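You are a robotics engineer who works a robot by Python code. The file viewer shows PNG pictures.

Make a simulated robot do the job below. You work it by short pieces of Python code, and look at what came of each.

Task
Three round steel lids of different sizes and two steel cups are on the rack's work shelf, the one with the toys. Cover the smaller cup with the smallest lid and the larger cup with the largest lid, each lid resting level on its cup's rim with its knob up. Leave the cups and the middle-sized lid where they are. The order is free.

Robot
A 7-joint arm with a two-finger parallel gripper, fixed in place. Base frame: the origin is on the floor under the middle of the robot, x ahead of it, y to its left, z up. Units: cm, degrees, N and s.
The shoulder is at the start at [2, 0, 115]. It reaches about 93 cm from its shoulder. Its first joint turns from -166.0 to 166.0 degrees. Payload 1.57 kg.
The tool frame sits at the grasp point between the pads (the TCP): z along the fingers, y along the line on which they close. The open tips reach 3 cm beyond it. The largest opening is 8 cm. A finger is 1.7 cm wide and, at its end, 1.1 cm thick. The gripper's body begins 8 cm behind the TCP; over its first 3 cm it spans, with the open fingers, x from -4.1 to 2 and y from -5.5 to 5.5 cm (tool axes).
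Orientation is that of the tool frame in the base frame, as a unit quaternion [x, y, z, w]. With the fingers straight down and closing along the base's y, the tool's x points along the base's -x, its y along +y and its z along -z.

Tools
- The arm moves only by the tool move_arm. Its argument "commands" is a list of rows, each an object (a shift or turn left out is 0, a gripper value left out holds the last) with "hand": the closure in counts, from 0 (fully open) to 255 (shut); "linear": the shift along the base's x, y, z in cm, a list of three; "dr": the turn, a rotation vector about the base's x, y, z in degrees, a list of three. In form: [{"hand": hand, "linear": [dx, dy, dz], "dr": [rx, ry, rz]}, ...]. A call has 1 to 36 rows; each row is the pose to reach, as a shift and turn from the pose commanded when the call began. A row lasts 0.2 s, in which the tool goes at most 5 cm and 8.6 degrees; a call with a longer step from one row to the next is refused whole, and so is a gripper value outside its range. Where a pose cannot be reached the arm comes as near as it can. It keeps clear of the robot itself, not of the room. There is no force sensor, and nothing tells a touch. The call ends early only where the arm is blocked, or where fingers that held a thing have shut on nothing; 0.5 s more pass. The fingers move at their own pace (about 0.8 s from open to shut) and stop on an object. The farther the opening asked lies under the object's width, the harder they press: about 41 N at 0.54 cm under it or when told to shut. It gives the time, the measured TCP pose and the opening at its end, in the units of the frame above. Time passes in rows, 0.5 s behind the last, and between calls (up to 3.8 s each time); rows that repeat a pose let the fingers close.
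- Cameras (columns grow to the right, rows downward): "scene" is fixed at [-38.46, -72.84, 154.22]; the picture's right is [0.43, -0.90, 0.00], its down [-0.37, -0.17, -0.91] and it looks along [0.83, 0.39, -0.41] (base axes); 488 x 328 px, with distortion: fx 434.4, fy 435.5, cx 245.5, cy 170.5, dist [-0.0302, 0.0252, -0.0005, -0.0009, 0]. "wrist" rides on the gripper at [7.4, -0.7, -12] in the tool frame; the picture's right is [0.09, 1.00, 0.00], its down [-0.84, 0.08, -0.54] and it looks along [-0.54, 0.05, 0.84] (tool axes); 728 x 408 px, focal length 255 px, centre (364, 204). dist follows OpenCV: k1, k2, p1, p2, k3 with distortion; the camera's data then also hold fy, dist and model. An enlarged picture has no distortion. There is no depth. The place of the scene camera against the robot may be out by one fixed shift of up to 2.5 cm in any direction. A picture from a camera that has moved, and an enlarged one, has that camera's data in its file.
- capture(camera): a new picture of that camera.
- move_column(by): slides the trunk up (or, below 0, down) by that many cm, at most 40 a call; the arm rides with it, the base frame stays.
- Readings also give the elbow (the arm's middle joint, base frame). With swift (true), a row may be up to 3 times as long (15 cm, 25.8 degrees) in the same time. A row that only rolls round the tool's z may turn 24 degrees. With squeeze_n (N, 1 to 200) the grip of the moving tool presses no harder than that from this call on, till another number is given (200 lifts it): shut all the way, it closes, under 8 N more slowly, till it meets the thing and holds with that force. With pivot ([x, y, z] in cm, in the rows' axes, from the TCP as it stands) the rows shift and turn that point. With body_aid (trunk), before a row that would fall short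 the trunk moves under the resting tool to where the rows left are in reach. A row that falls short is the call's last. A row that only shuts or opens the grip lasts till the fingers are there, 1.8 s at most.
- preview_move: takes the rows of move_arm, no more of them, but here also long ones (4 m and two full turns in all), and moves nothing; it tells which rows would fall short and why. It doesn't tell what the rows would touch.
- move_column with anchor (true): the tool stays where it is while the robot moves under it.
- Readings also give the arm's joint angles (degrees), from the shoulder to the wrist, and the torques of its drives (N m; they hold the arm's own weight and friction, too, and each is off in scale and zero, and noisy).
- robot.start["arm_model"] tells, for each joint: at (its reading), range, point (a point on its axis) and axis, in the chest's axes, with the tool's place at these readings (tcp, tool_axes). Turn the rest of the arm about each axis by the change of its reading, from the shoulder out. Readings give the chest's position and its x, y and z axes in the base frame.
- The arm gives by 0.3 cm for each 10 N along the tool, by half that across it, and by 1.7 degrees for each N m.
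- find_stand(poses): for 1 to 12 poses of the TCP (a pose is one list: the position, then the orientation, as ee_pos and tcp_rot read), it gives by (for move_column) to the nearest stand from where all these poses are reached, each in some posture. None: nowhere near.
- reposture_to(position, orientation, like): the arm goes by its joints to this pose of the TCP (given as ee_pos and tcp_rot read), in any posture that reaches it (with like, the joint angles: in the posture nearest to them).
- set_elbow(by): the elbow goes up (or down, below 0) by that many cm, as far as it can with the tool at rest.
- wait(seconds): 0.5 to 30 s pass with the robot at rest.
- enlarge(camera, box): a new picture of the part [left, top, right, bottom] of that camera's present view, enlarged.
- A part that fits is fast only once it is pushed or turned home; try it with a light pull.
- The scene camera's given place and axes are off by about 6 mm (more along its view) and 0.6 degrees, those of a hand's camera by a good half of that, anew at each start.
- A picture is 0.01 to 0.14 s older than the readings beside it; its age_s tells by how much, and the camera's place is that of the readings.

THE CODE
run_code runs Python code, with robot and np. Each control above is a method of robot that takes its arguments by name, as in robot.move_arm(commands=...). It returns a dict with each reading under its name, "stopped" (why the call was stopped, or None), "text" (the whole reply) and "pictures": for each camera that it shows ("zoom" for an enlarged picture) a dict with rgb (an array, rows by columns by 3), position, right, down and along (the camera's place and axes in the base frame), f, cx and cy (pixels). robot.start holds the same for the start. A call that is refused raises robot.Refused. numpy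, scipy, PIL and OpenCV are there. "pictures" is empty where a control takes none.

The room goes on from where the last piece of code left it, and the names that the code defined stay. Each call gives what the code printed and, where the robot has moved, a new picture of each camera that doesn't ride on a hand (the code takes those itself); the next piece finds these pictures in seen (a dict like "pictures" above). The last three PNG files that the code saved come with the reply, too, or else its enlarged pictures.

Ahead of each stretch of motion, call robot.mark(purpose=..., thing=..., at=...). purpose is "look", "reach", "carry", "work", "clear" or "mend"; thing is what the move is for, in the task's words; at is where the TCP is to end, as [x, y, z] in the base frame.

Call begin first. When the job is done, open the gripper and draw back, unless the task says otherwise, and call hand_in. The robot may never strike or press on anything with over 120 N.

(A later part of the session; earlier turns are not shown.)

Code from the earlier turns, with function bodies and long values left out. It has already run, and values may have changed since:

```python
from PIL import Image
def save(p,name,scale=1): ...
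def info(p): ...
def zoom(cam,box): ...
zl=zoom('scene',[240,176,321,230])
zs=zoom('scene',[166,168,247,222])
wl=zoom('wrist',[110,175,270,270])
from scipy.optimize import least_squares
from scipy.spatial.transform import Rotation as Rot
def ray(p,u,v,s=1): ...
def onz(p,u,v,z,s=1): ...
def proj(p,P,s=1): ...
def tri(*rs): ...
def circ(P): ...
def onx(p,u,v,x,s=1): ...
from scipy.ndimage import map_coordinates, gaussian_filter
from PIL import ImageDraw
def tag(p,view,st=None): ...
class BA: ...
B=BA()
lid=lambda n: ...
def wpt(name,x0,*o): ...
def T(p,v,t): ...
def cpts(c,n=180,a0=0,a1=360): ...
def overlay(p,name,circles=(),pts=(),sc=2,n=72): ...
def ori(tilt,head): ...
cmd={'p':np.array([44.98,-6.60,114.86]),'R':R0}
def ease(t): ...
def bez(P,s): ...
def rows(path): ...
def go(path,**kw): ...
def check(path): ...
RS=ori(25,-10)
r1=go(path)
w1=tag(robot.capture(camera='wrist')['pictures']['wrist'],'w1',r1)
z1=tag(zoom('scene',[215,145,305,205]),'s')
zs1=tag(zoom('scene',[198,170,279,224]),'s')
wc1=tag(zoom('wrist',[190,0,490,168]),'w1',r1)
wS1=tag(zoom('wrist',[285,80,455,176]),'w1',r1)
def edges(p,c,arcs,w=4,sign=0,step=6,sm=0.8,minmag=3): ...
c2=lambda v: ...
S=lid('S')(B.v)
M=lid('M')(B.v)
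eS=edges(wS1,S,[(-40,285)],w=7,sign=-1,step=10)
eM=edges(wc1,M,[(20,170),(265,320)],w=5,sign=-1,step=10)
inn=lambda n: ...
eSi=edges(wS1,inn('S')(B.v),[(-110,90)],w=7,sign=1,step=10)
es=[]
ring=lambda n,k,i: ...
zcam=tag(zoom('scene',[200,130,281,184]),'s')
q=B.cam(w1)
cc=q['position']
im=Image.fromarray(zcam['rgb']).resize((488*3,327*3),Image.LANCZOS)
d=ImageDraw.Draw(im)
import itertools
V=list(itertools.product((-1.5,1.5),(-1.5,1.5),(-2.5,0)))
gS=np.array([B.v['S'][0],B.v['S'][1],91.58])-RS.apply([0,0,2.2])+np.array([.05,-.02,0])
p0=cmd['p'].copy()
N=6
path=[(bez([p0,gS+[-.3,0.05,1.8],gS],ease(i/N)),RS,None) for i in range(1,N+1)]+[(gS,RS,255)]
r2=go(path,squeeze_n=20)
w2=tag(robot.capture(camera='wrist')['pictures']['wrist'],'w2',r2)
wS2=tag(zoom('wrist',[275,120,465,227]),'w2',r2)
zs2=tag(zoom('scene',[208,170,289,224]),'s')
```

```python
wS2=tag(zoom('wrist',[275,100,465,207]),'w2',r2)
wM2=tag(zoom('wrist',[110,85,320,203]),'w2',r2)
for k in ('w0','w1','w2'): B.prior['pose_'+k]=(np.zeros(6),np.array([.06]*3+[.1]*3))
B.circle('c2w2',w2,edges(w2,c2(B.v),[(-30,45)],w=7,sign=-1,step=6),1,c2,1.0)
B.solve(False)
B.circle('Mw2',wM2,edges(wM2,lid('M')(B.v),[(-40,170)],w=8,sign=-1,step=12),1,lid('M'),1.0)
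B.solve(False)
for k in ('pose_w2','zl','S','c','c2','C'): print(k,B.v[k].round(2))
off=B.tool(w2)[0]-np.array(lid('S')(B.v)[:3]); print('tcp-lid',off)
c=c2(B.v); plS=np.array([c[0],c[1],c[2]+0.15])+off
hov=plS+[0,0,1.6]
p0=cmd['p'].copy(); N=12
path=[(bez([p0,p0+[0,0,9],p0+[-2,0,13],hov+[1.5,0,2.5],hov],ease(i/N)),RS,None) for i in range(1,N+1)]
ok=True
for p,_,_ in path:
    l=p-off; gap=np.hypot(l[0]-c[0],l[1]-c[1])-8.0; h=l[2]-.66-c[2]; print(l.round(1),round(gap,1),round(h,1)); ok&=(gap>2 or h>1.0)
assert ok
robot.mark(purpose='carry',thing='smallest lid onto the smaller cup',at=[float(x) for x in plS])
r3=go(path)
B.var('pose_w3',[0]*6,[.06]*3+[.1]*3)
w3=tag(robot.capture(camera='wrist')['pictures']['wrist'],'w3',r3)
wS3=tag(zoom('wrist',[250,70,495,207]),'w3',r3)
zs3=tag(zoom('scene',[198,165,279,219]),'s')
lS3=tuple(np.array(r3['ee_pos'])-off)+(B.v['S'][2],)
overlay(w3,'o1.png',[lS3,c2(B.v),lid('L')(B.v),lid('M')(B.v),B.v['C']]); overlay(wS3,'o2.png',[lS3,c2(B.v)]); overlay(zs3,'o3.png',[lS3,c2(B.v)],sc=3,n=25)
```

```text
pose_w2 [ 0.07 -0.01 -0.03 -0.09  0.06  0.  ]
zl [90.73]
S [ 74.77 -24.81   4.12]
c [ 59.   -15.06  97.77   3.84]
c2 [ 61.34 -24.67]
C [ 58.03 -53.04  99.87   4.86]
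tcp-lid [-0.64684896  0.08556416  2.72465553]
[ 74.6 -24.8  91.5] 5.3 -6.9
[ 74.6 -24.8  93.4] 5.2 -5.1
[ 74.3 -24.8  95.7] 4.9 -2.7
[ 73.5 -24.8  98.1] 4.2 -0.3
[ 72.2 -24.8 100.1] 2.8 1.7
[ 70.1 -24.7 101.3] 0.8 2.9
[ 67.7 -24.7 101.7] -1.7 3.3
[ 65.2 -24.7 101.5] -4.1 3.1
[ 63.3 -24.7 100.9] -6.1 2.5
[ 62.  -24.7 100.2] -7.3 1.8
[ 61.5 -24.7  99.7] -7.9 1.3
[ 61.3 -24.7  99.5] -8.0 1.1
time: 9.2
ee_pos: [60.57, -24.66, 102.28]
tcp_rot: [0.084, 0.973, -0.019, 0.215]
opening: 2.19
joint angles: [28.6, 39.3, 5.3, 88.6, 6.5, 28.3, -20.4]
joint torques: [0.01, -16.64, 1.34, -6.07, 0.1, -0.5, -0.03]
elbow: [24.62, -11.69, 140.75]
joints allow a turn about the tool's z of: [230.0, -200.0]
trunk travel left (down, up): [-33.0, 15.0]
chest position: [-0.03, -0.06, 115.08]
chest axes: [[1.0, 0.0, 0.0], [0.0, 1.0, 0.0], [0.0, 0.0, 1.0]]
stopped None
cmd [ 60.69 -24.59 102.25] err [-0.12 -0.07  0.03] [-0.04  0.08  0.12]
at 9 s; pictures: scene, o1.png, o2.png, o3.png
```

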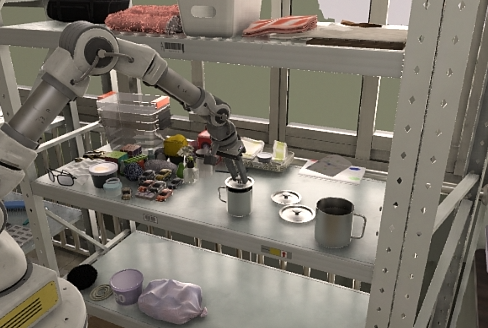

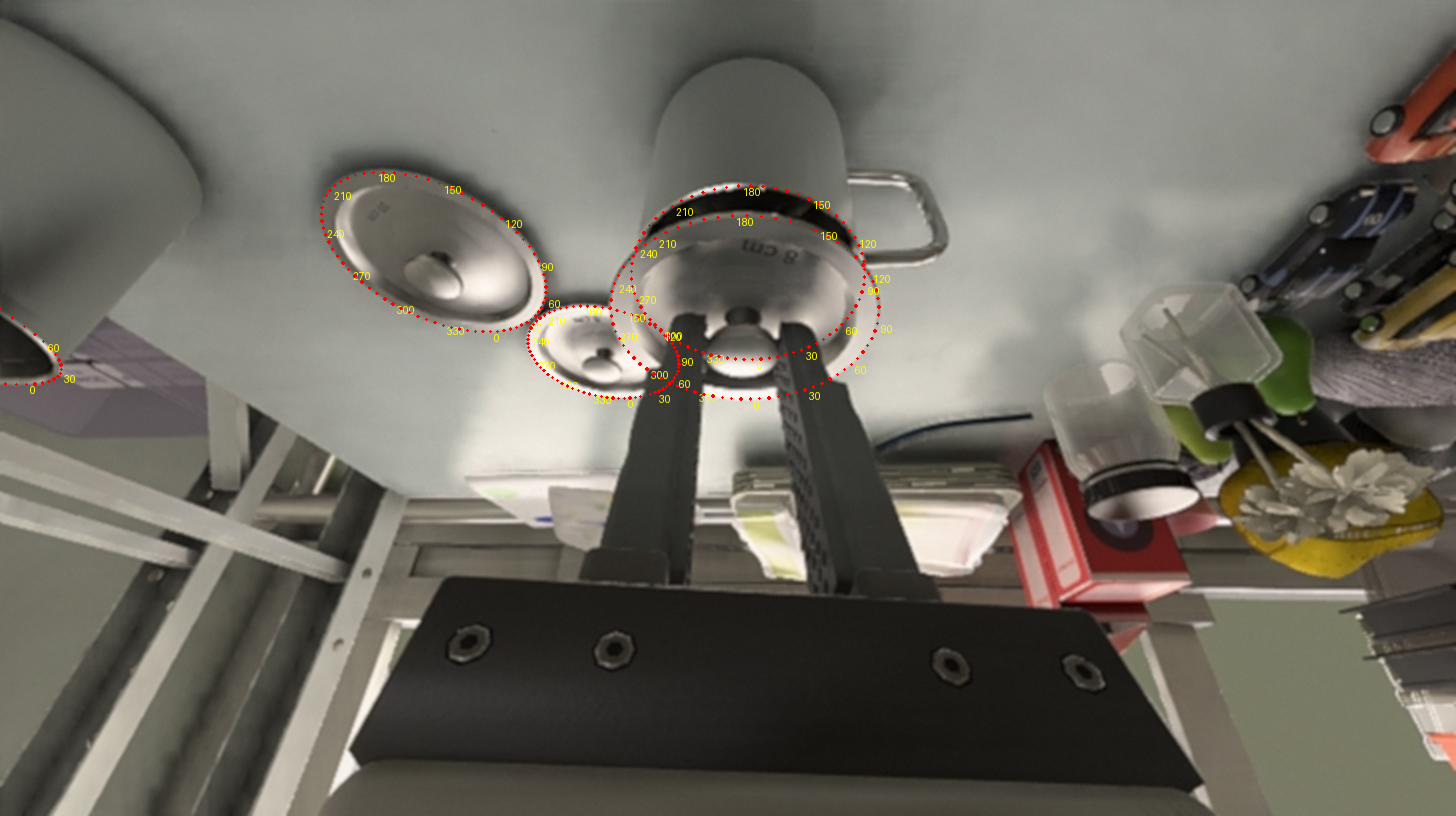

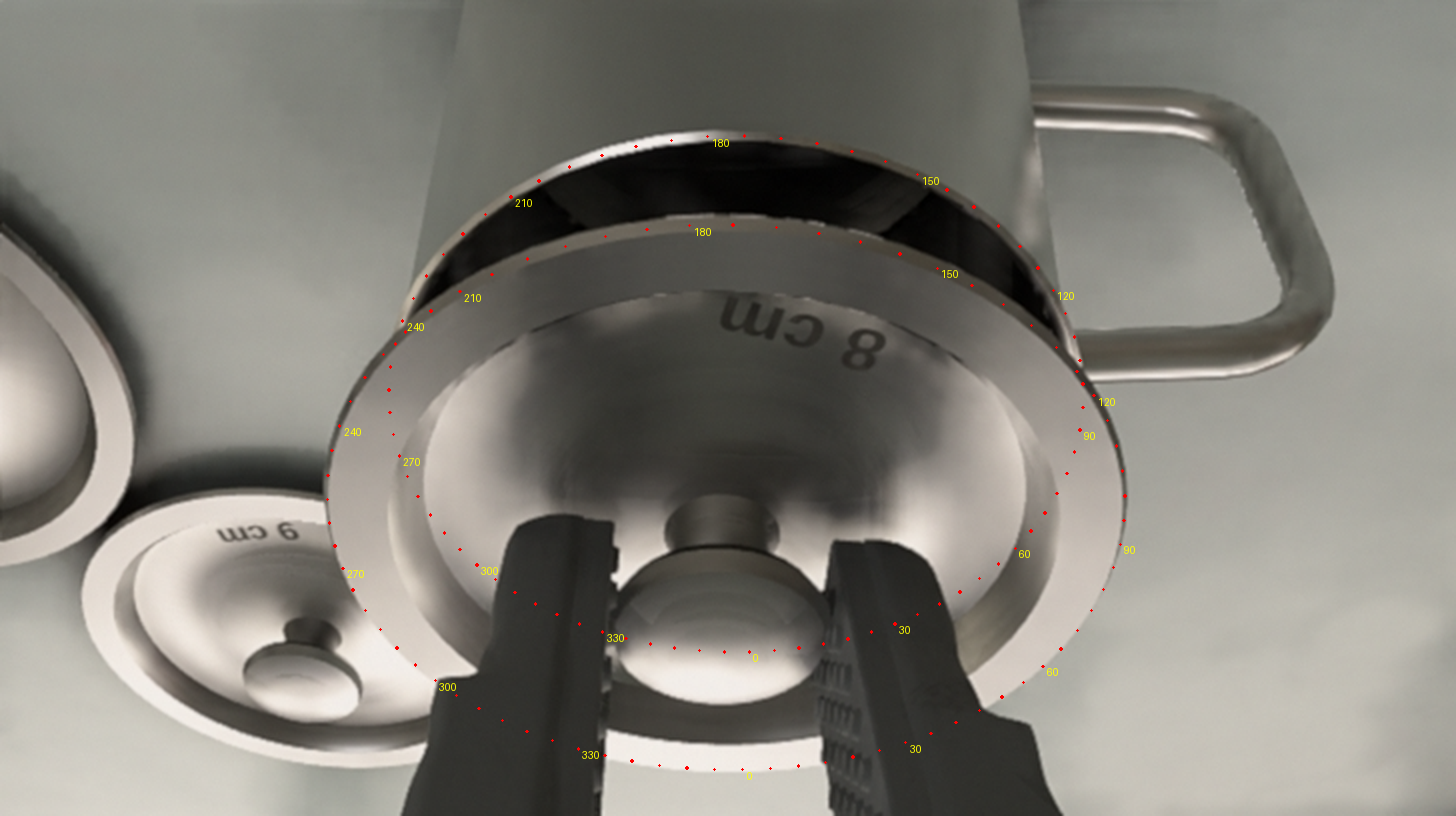

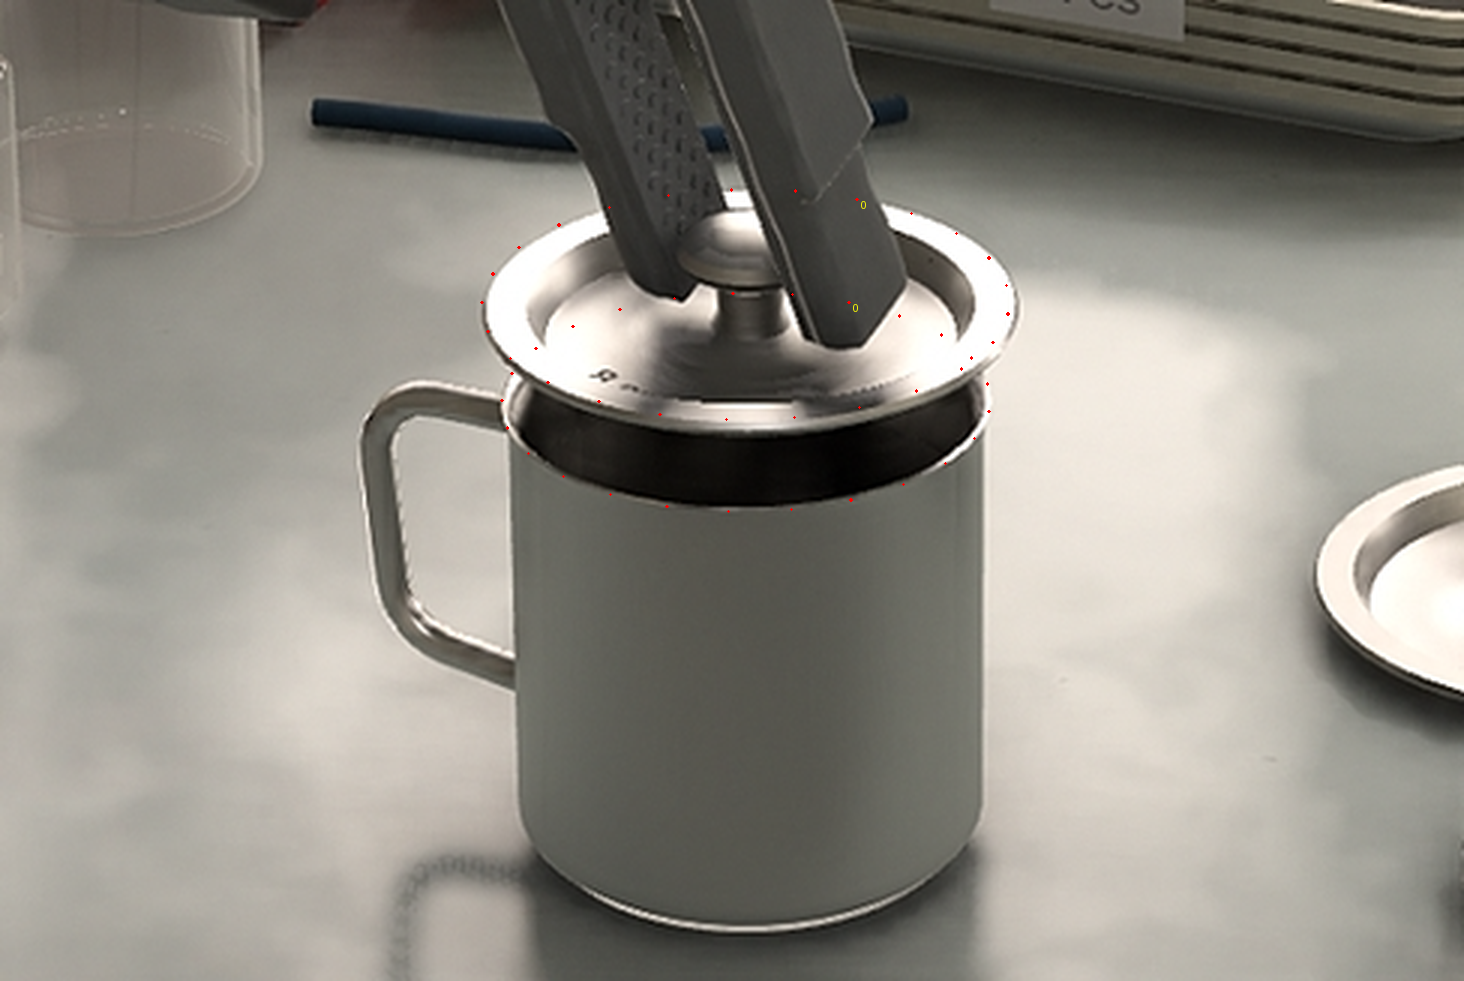

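```python
wL3=tag(zoom('wrist',[130,75,310,176]),'w3',r3); wC3=tag(zoom('wrist',[0,135,121,203]),'w3',r3)
eL=edges(wL3,lid('L')(B.v),[(-30,170)],w=5,sign=-1,step=12); B.circle('Lw3',wL3,eL,1,lid('L'),1)
eM=edges(wS3,lid('M')(B.v),[(180,355)],w=4,sign=-1,step=15); B.circle('Mw3',wS3,eM,1,lid('M'),1)
B.circle('c2w3',wS3,[(403,315),(520,189),(720,130),(930,176),(1070,320)],2,c2,1.5)
B.var('h3',lS3[:3]); h3=lambda v:(*v['h3'],v['S'][2])
B.circle('h3w',wS3,[(327,490),(720,229),(1124,500),(725,771),(400,652),(1050,660)],2,h3,1)
B.circle('h3s',zs3,[(484,307),(1020,304),(750,423)],3,h3,1)
B.solve(False)
for k in ('pose_w3','zl','L','c','c2','C','h3'): print(k,B.v[k].round(2),B.sd[k].round(2))
print('lid-cup',B.v['h3']-np.array(c2(B.v)[:3]))
overlay(wL3,'o1.png',[lid('L')(B.v)],[eL]); overlay(wC3,'o2.png',[B.v['C']])
```

```text
pose_w3 [ 0.05 -0.01 -0.05 -0.01  0.03  0.01] [0.04 0.04 0.04 0.08 0.08 0.08]
zl [90.75] [0.09]
L [ 65.72 -40.72   5.17] [0.08 0.06 0.02]
c [ 58.97 -15.06  97.78   3.85] [0.07 0.04 0.09 0.01]
c2 [ 61.32 -24.67] [0.07 0.04]
C [ 57.98 -53.04  99.87   4.86] [0.1  0.1  0.09 0.02]
h3 [ 61.32 -24.77  99.48] [0.07 0.04 0.09]
lid-cup [ 0.00575765 -0.0953088   1.70178864]
at 9 s; pictures: o1.png, o2.png
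```

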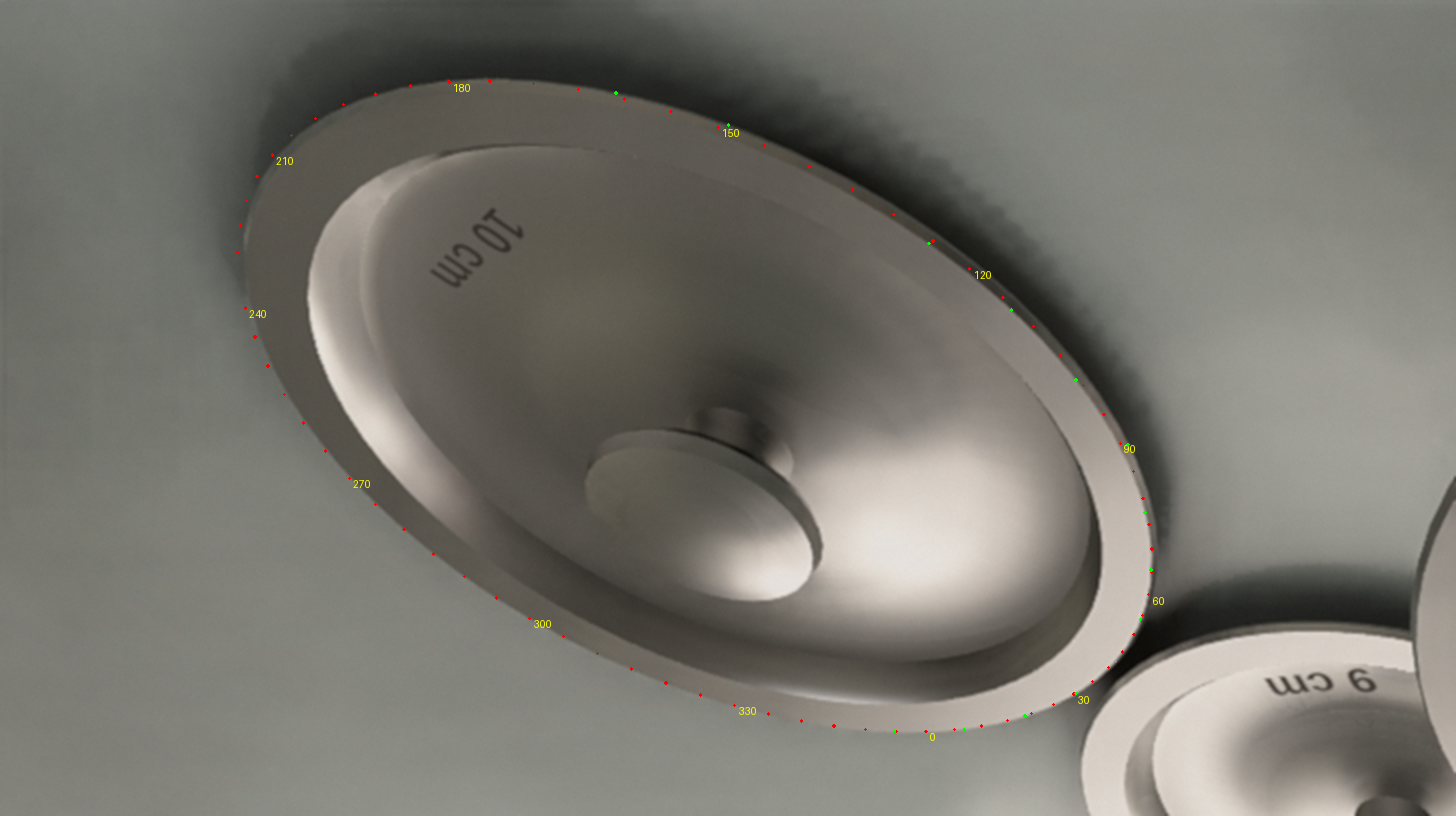

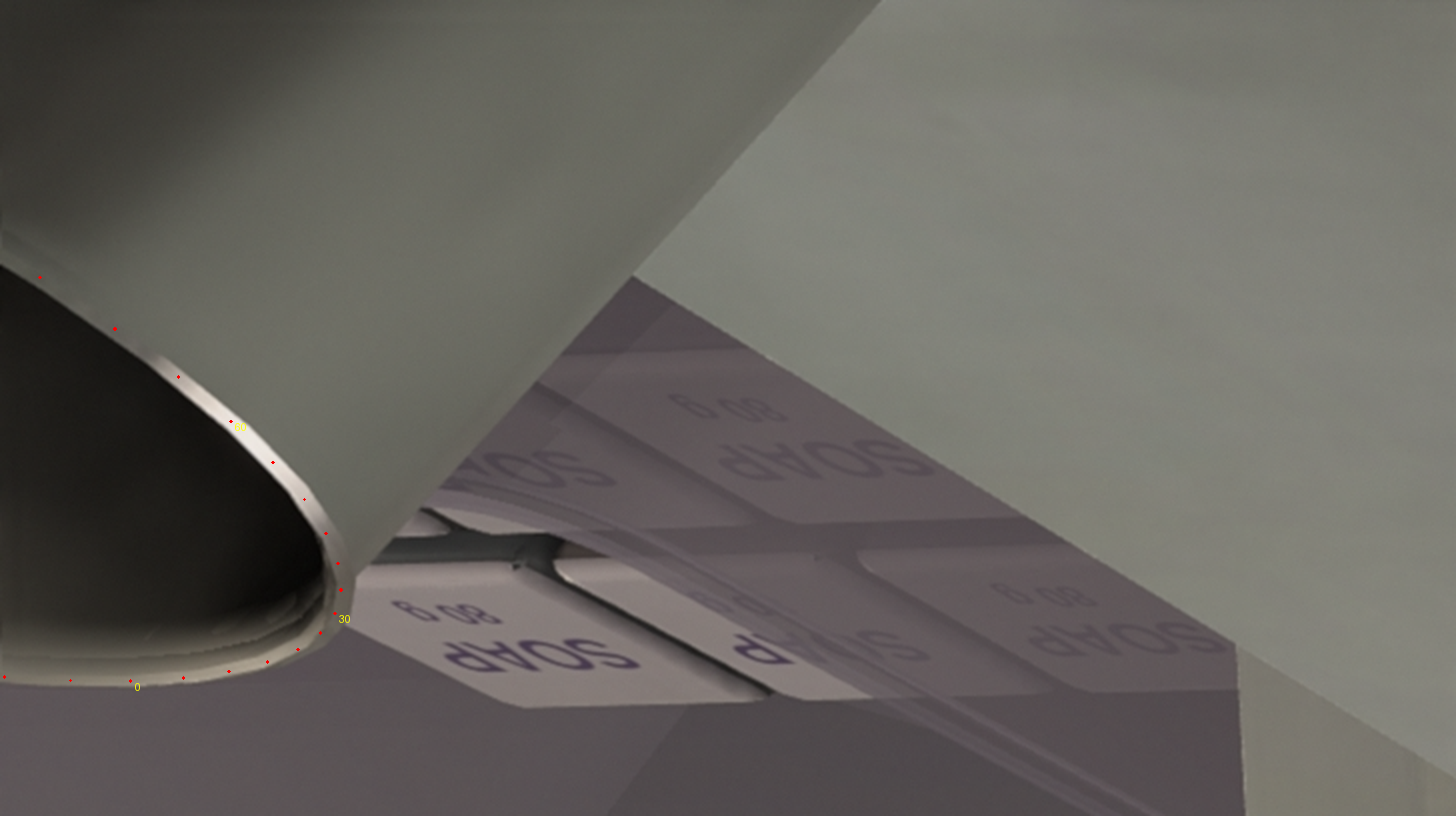

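```python
p0=cmd['p'].copy(); plS=p0+[0,0.08,-1.52]; N=4
robot.mark(purpose='carry',thing='smallest lid onto the smaller cup',at=[float(x) for x in plS])
r4=go([(p0+(plS-p0)*ease(i/N),RS,None) for i in range(1,N+1)])
B.var('pose_w4',[0]*6,[.06]*3+[.1]*3)
wS4=tag(zoom('wrist',[250,70,495,207]),'w4',r4)
zs4=tag(zoom('scene',[198,165,279,219]),'s')
c=c2(B.v); seat=(c[0],c[1],c[2]+.17,B.v['S'][2])
overlay(wS4,'o2.png',[seat]); overlay(zs4,'o3.png',[seat],sc=3,n=25)
```

```text
time: 10.4
ee_pos: [60.83, -24.62, 101.06]
tcp_rot: [0.084, 0.972, -0.02, 0.218]
opening: 2.19
joint angles: [28.6, 40.2, 5.4, 89.2, 6.6, 26.4, -20.6]
joint torques: [-0.24, -12.39, 2.2, -3.19, 0.12, 0.06, -0.1]
elbow: [25.02, -12.12, 140.11]
joints allow a turn about the tool's z of: [230.0, -200.0]
trunk travel left (down, up): [-33.0, 15.0]
chest position: [-0.03, 0.01, 114.97]
chest axes: [[1.0, 0.0, 0.0007], [0.0, 1.0, -0.0002], [-0.0007, 0.0002, 1.0]]
stopped None
cmd [ 60.69 -24.51 100.73] err [ 0.14 -0.11  0.33] [-0.18 -0.27  0.09]
at 10 s; pictures: scene, o2.png, o3.png
```

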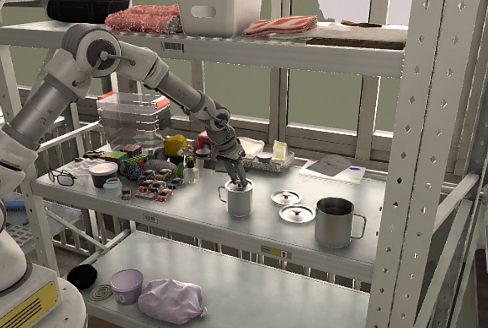

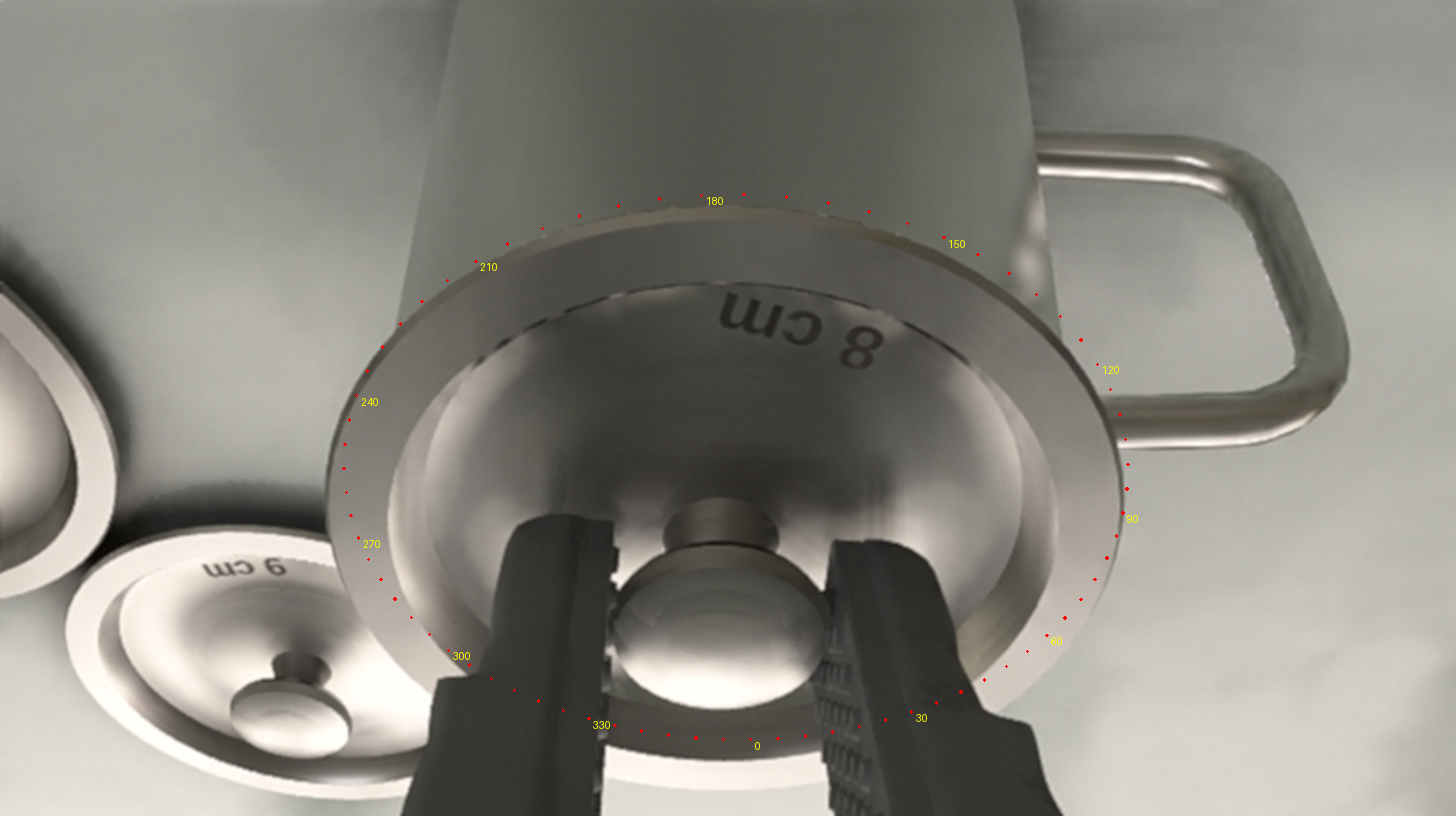

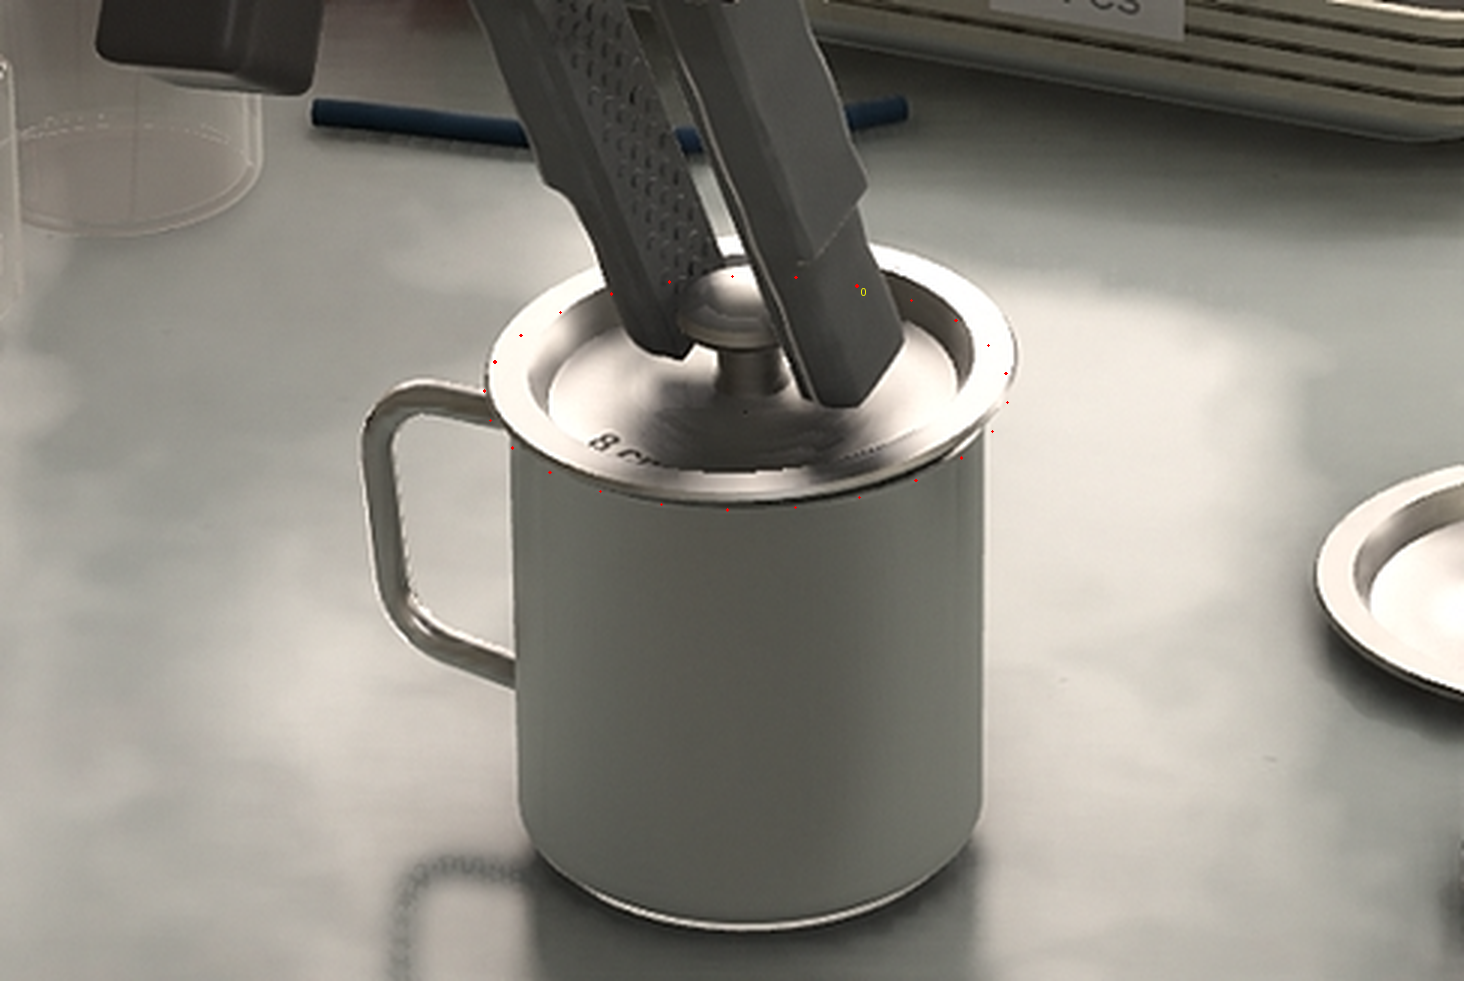

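```python
def ring3(par,r,dz=0,n=360):
    R=Rot.from_rotvec(np.radians([par[3],par[4],0])); a=np.radians(np.arange(n)*360/n)
    return np.array(par[:3])+R.apply(np.c_[r*np.cos(a),r*np.sin(a),np.full(n,dz)])
def fit3(ob,x0):
    def f(x):
        out=[]
        for p,sc,r,dz,pts in ob:
            U=proj(B.cam(p),ring3(x,r,dz,720),sc)
            for u in np.array(pts,float):
                i=np.linalg.norm(U-u,axis=1).argmin(); t=U[(i+1)%720]-U[i-1]; t/=np.linalg.norm(t); d=u-U[i]
                out.append((t[0]*d[1]-t[1]*d[0])/sc)
        return np.array(out)
    r=least_squares(f,x0,loss='soft_l1',diff_step=None); print(r.x.round(2),'rms',np.sqrt(np.mean(r.fun**2)).round(2)); return r.x
rS=B.v['S'][2]; kS=B.v['kS']; zl_=B.v['zl'][0]; print(rS,kS,zl_,B.v['fw'])
x4=fit3([(wS4,2,rS,0,[(329,490),(720,220),(1120,500),(725,790),(400,652)]),
         (wS4,2,rS-.63,0,[(388,515),(720,282),(1057,520),(725,760)]),
         (wS4,2,kS[3],kS[2]-zl_,[(722,544)]),(wS4,2,kS[5],kS[4]-zl_,[(722,497),(663,535),(779,537)]),
         (zs4,3,rS,0,[(487,378),(1016,355),(745,499),(900,252),(570,276)])],[61.4,-24.8,98.3,0,-4])
print('cup',np.round(c2(B.v),2),'off',x4[:3]-np.array(c2(B.v)[:3]))
n=Rot.from_rotvec(np.radians([x4[3],x4[4],0])).apply([0,0,1]); print('high side',np.degrees(np.arctan2(-n[1],-n[0])))
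overlay(wS4,'o2.png',[],[proj(B.cam(wS4),ring3(x4,rS,0,60))]); overlay(zs4,'o3.png',[c2(B.v)],[proj(B.cam(zs4),ring3(x4,rS,0,40))],sc=3,n=25)
a=np.array(zs3['rgb'],float);b=np.array(zs4['rgb'],float)
Image.fromarray(np.clip(np.abs(a-b)*3,0,255).astype(np.uint8)).resize((976,654)).save('d.png')
```

```text
4.126474877920453 [91.82540763  1.08474163 91.58957053  1.14399644 90.37816304  0.61630076 90.19051642  3.21917057] 90.75121516640237 [0.62886733]
[ 61.35 -24.8   98.45   1.83  -3.58] rms 0.68
cup [ 61.32 -24.67  97.78   3.85] off [ 0.03171602 -0.12631357  0.67062023]
high side 27.06291072994483
at 10 s; pictures: o2.png, o3.png, d.png
```

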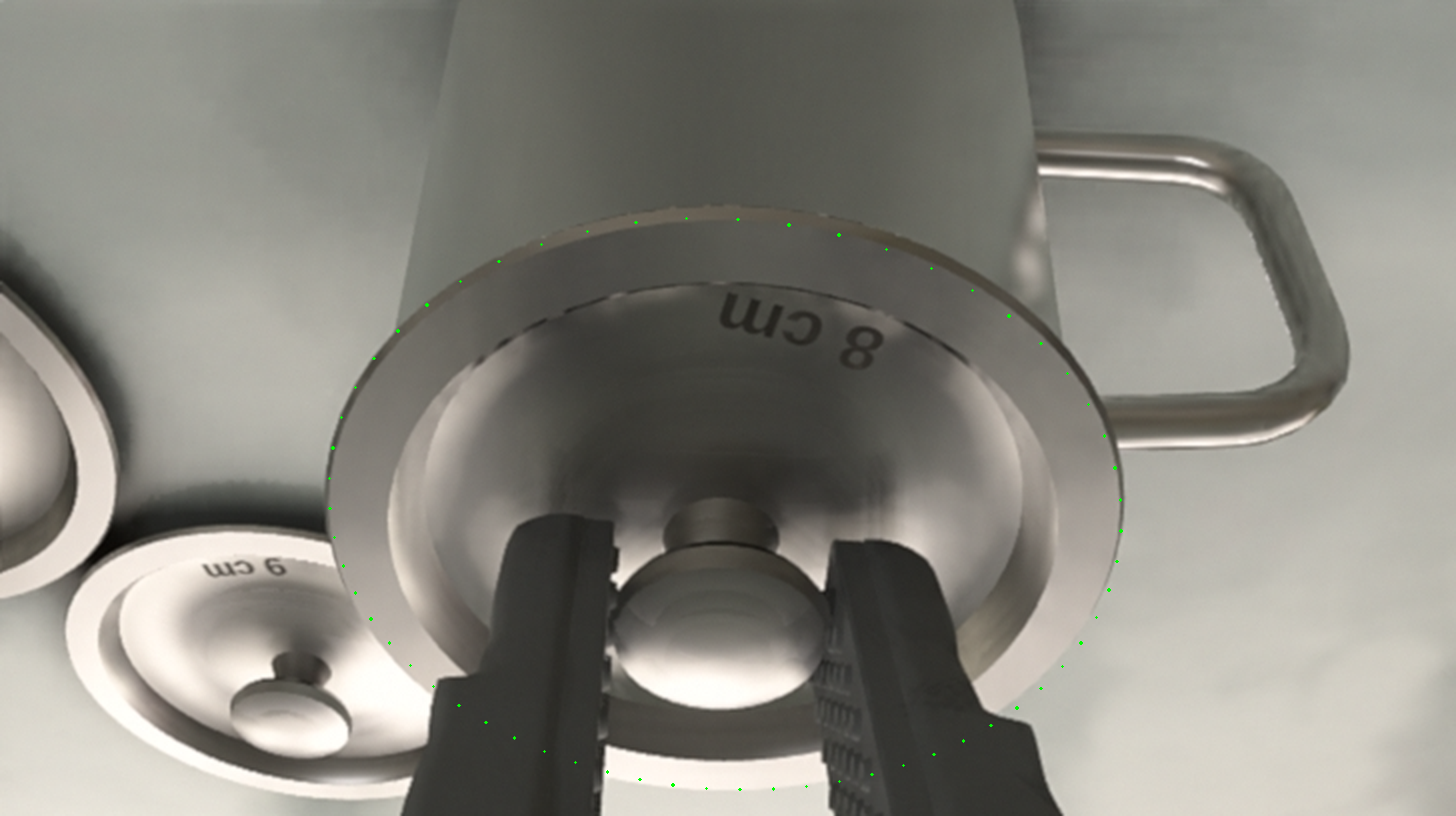

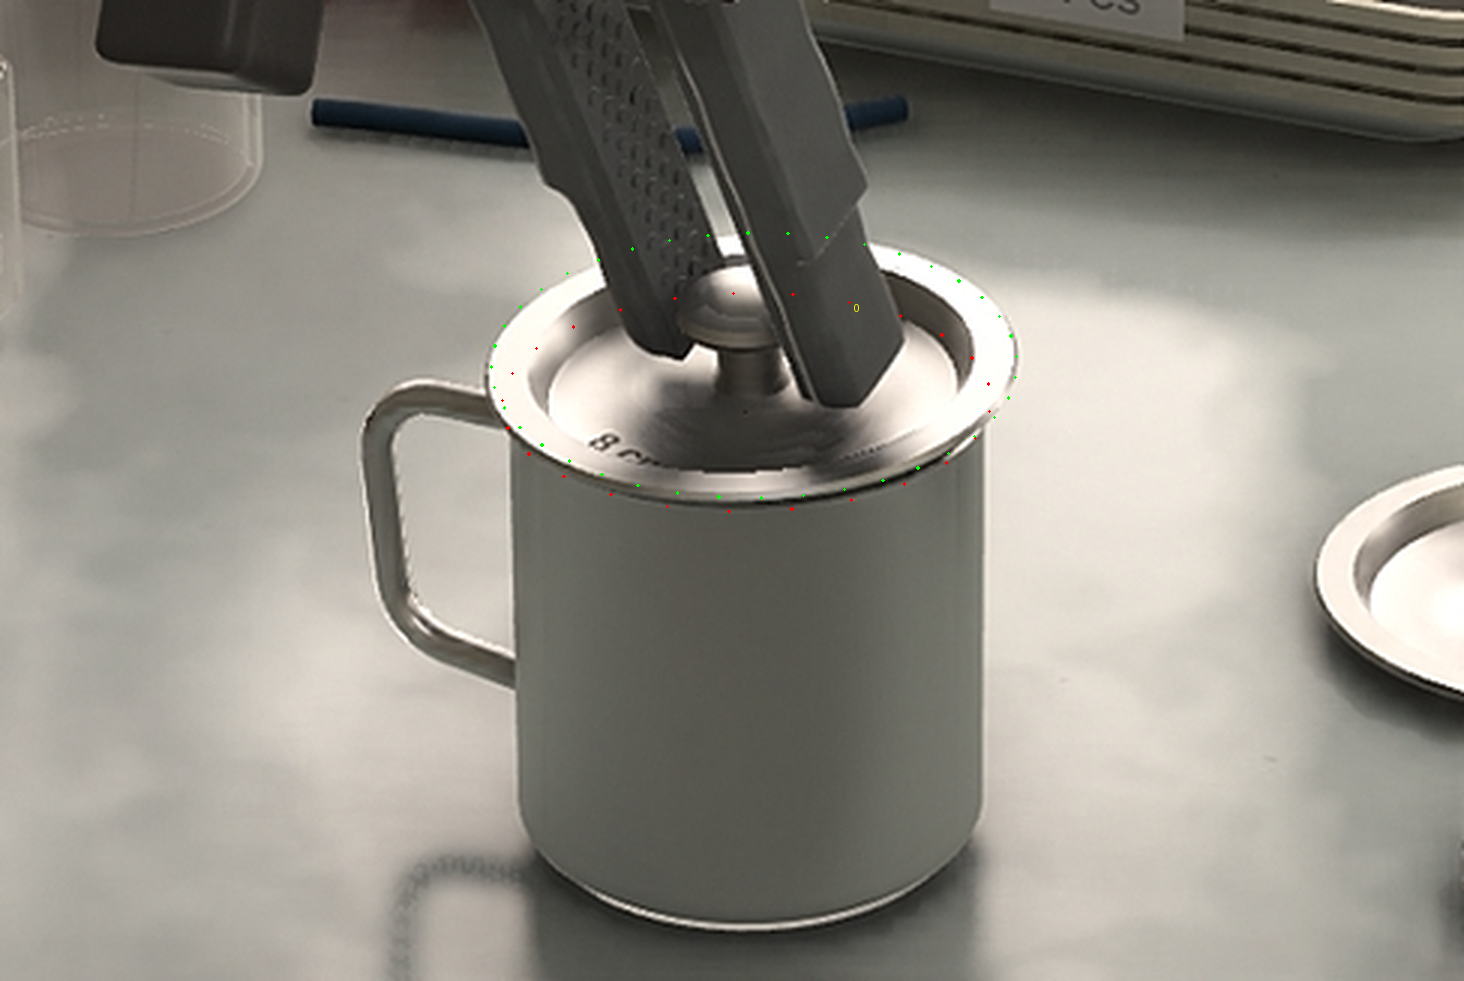

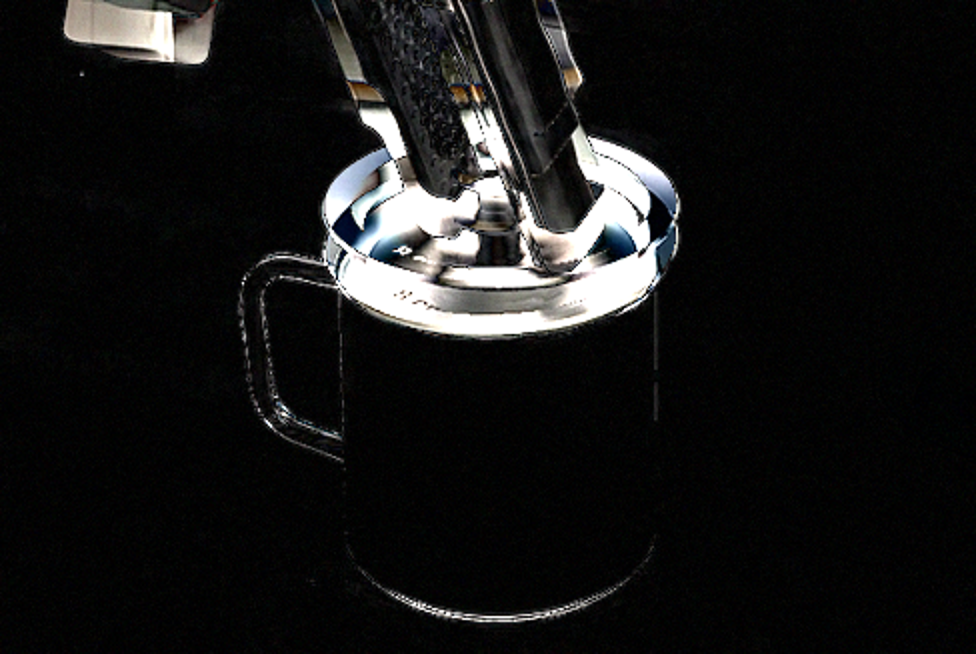

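```python
def edges3(p,par,r,arcs,w=4,sign=0,step=6,dz=0,sm=.7,minmag=2):
    q=B.cam(p); g=gaussian_filter(p['rgb'].astype(float).mean(2),sm); out=[]
    U=proj(q,ring3(par,r,dz)); U2=proj(q,ring3(par,r+.05,dz))
    for a0,a1 in arcs:
        for a in range(a0,a1+1,step):
            i=a%360; u=U[i]; t=U[(i+1)%360]-U[i-1]; n=np.array([t[1],-t[0]]); n/=np.linalg.norm(n)
            if n@(U2[i]-u)<0: n=-n
            ss=np.arange(-w,w+.01,.1); X=u+ss[:,None]*n
            if X.min()<1 or X[:,0].max()>g.shape[1]-2 or X[:,1].max()>g.shape[0]-2: continue
            d=np.gradient(map_coordinates(g,[X[:,1],X[:,0]],order=3),.1); d=np.abs(d) if sign==0 else d*sign
            j=d.argmax()
            if 0<j<len(ss)-1 and d[j]>minmag: out.append(X[j])
    return np.array(out)
x=np.array([61.35,-24.8,98.45,-1.5,-3.6])
for it in range(2):
    e1=edges3(zs4,x,rS,[(75,350)],w=3,sign=-1,step=8)
    e2=edges3(wS4,x,rS,[(-20,10),(50,75),(90,125),(225,255)],w=3,sign=-1,step=6)
    e3=edges3(wS4,x,rS-.63,[(-20,10)],w=4,sign=1,step=6)
    e4=edges3(wS4,x,rS-.63,[(245,290)],w=4,sign=-1,step=6)
    e5=edges3(wS4,x,rS,[(265,295)],w=3,sign=1,step=6)
    x=fit3([(zs4,1,rS,0,e1),(wS4,1,rS,0,e2),(wS4,1,rS,0,e5),(wS4,1,rS-.63,0,e3),(wS4,1,rS-.63,0,e4),(wS4,2,rS-.63,0,[(720,282),(545,322),(900,322),(480,362),(975,372)])],x)
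x4=x; print('off',x4[:3]-np.array(c2(B.v)[:3]))
n=Rot.from_rotvec(np.radians([x4[3],x4[4],0])).apply([0,0,1]); print('high side',np.degrees(np.arctan2(-n[1],-n[0])))
overlay(zs4,'o3.png',[c2(B.v)],[proj(B.cam(zs4),ring3(x4,rS,0,40))],sc=3,n=25)
def enh(p,box,name,g=.4,sc=7):
    a=(p['rgb'][box[1]:box[3],box[0]:box[2]]/255.)**g*255
    im=Image.fromarray(a.astype(np.uint8)); im.resize((im.width*sc,im.height*sc),Image.LANCZOS).save(name)
enh(zs3,(150,60,350,200),'e1.png'); enh(zl,(220,160,470,320),'e2.png',g=.5,sc=6)
```

```text
[ 61.36 -24.79  98.44  -0.94  -3.54] rms 1.03
[ 61.37 -24.79  98.44  -0.87  -3.58] rms 1.06
off [ 0.0499987  -0.11550141  0.65854628]
high side -13.720903523317006
at 10 s; pictures: o3.png, e1.png, e2.png
```

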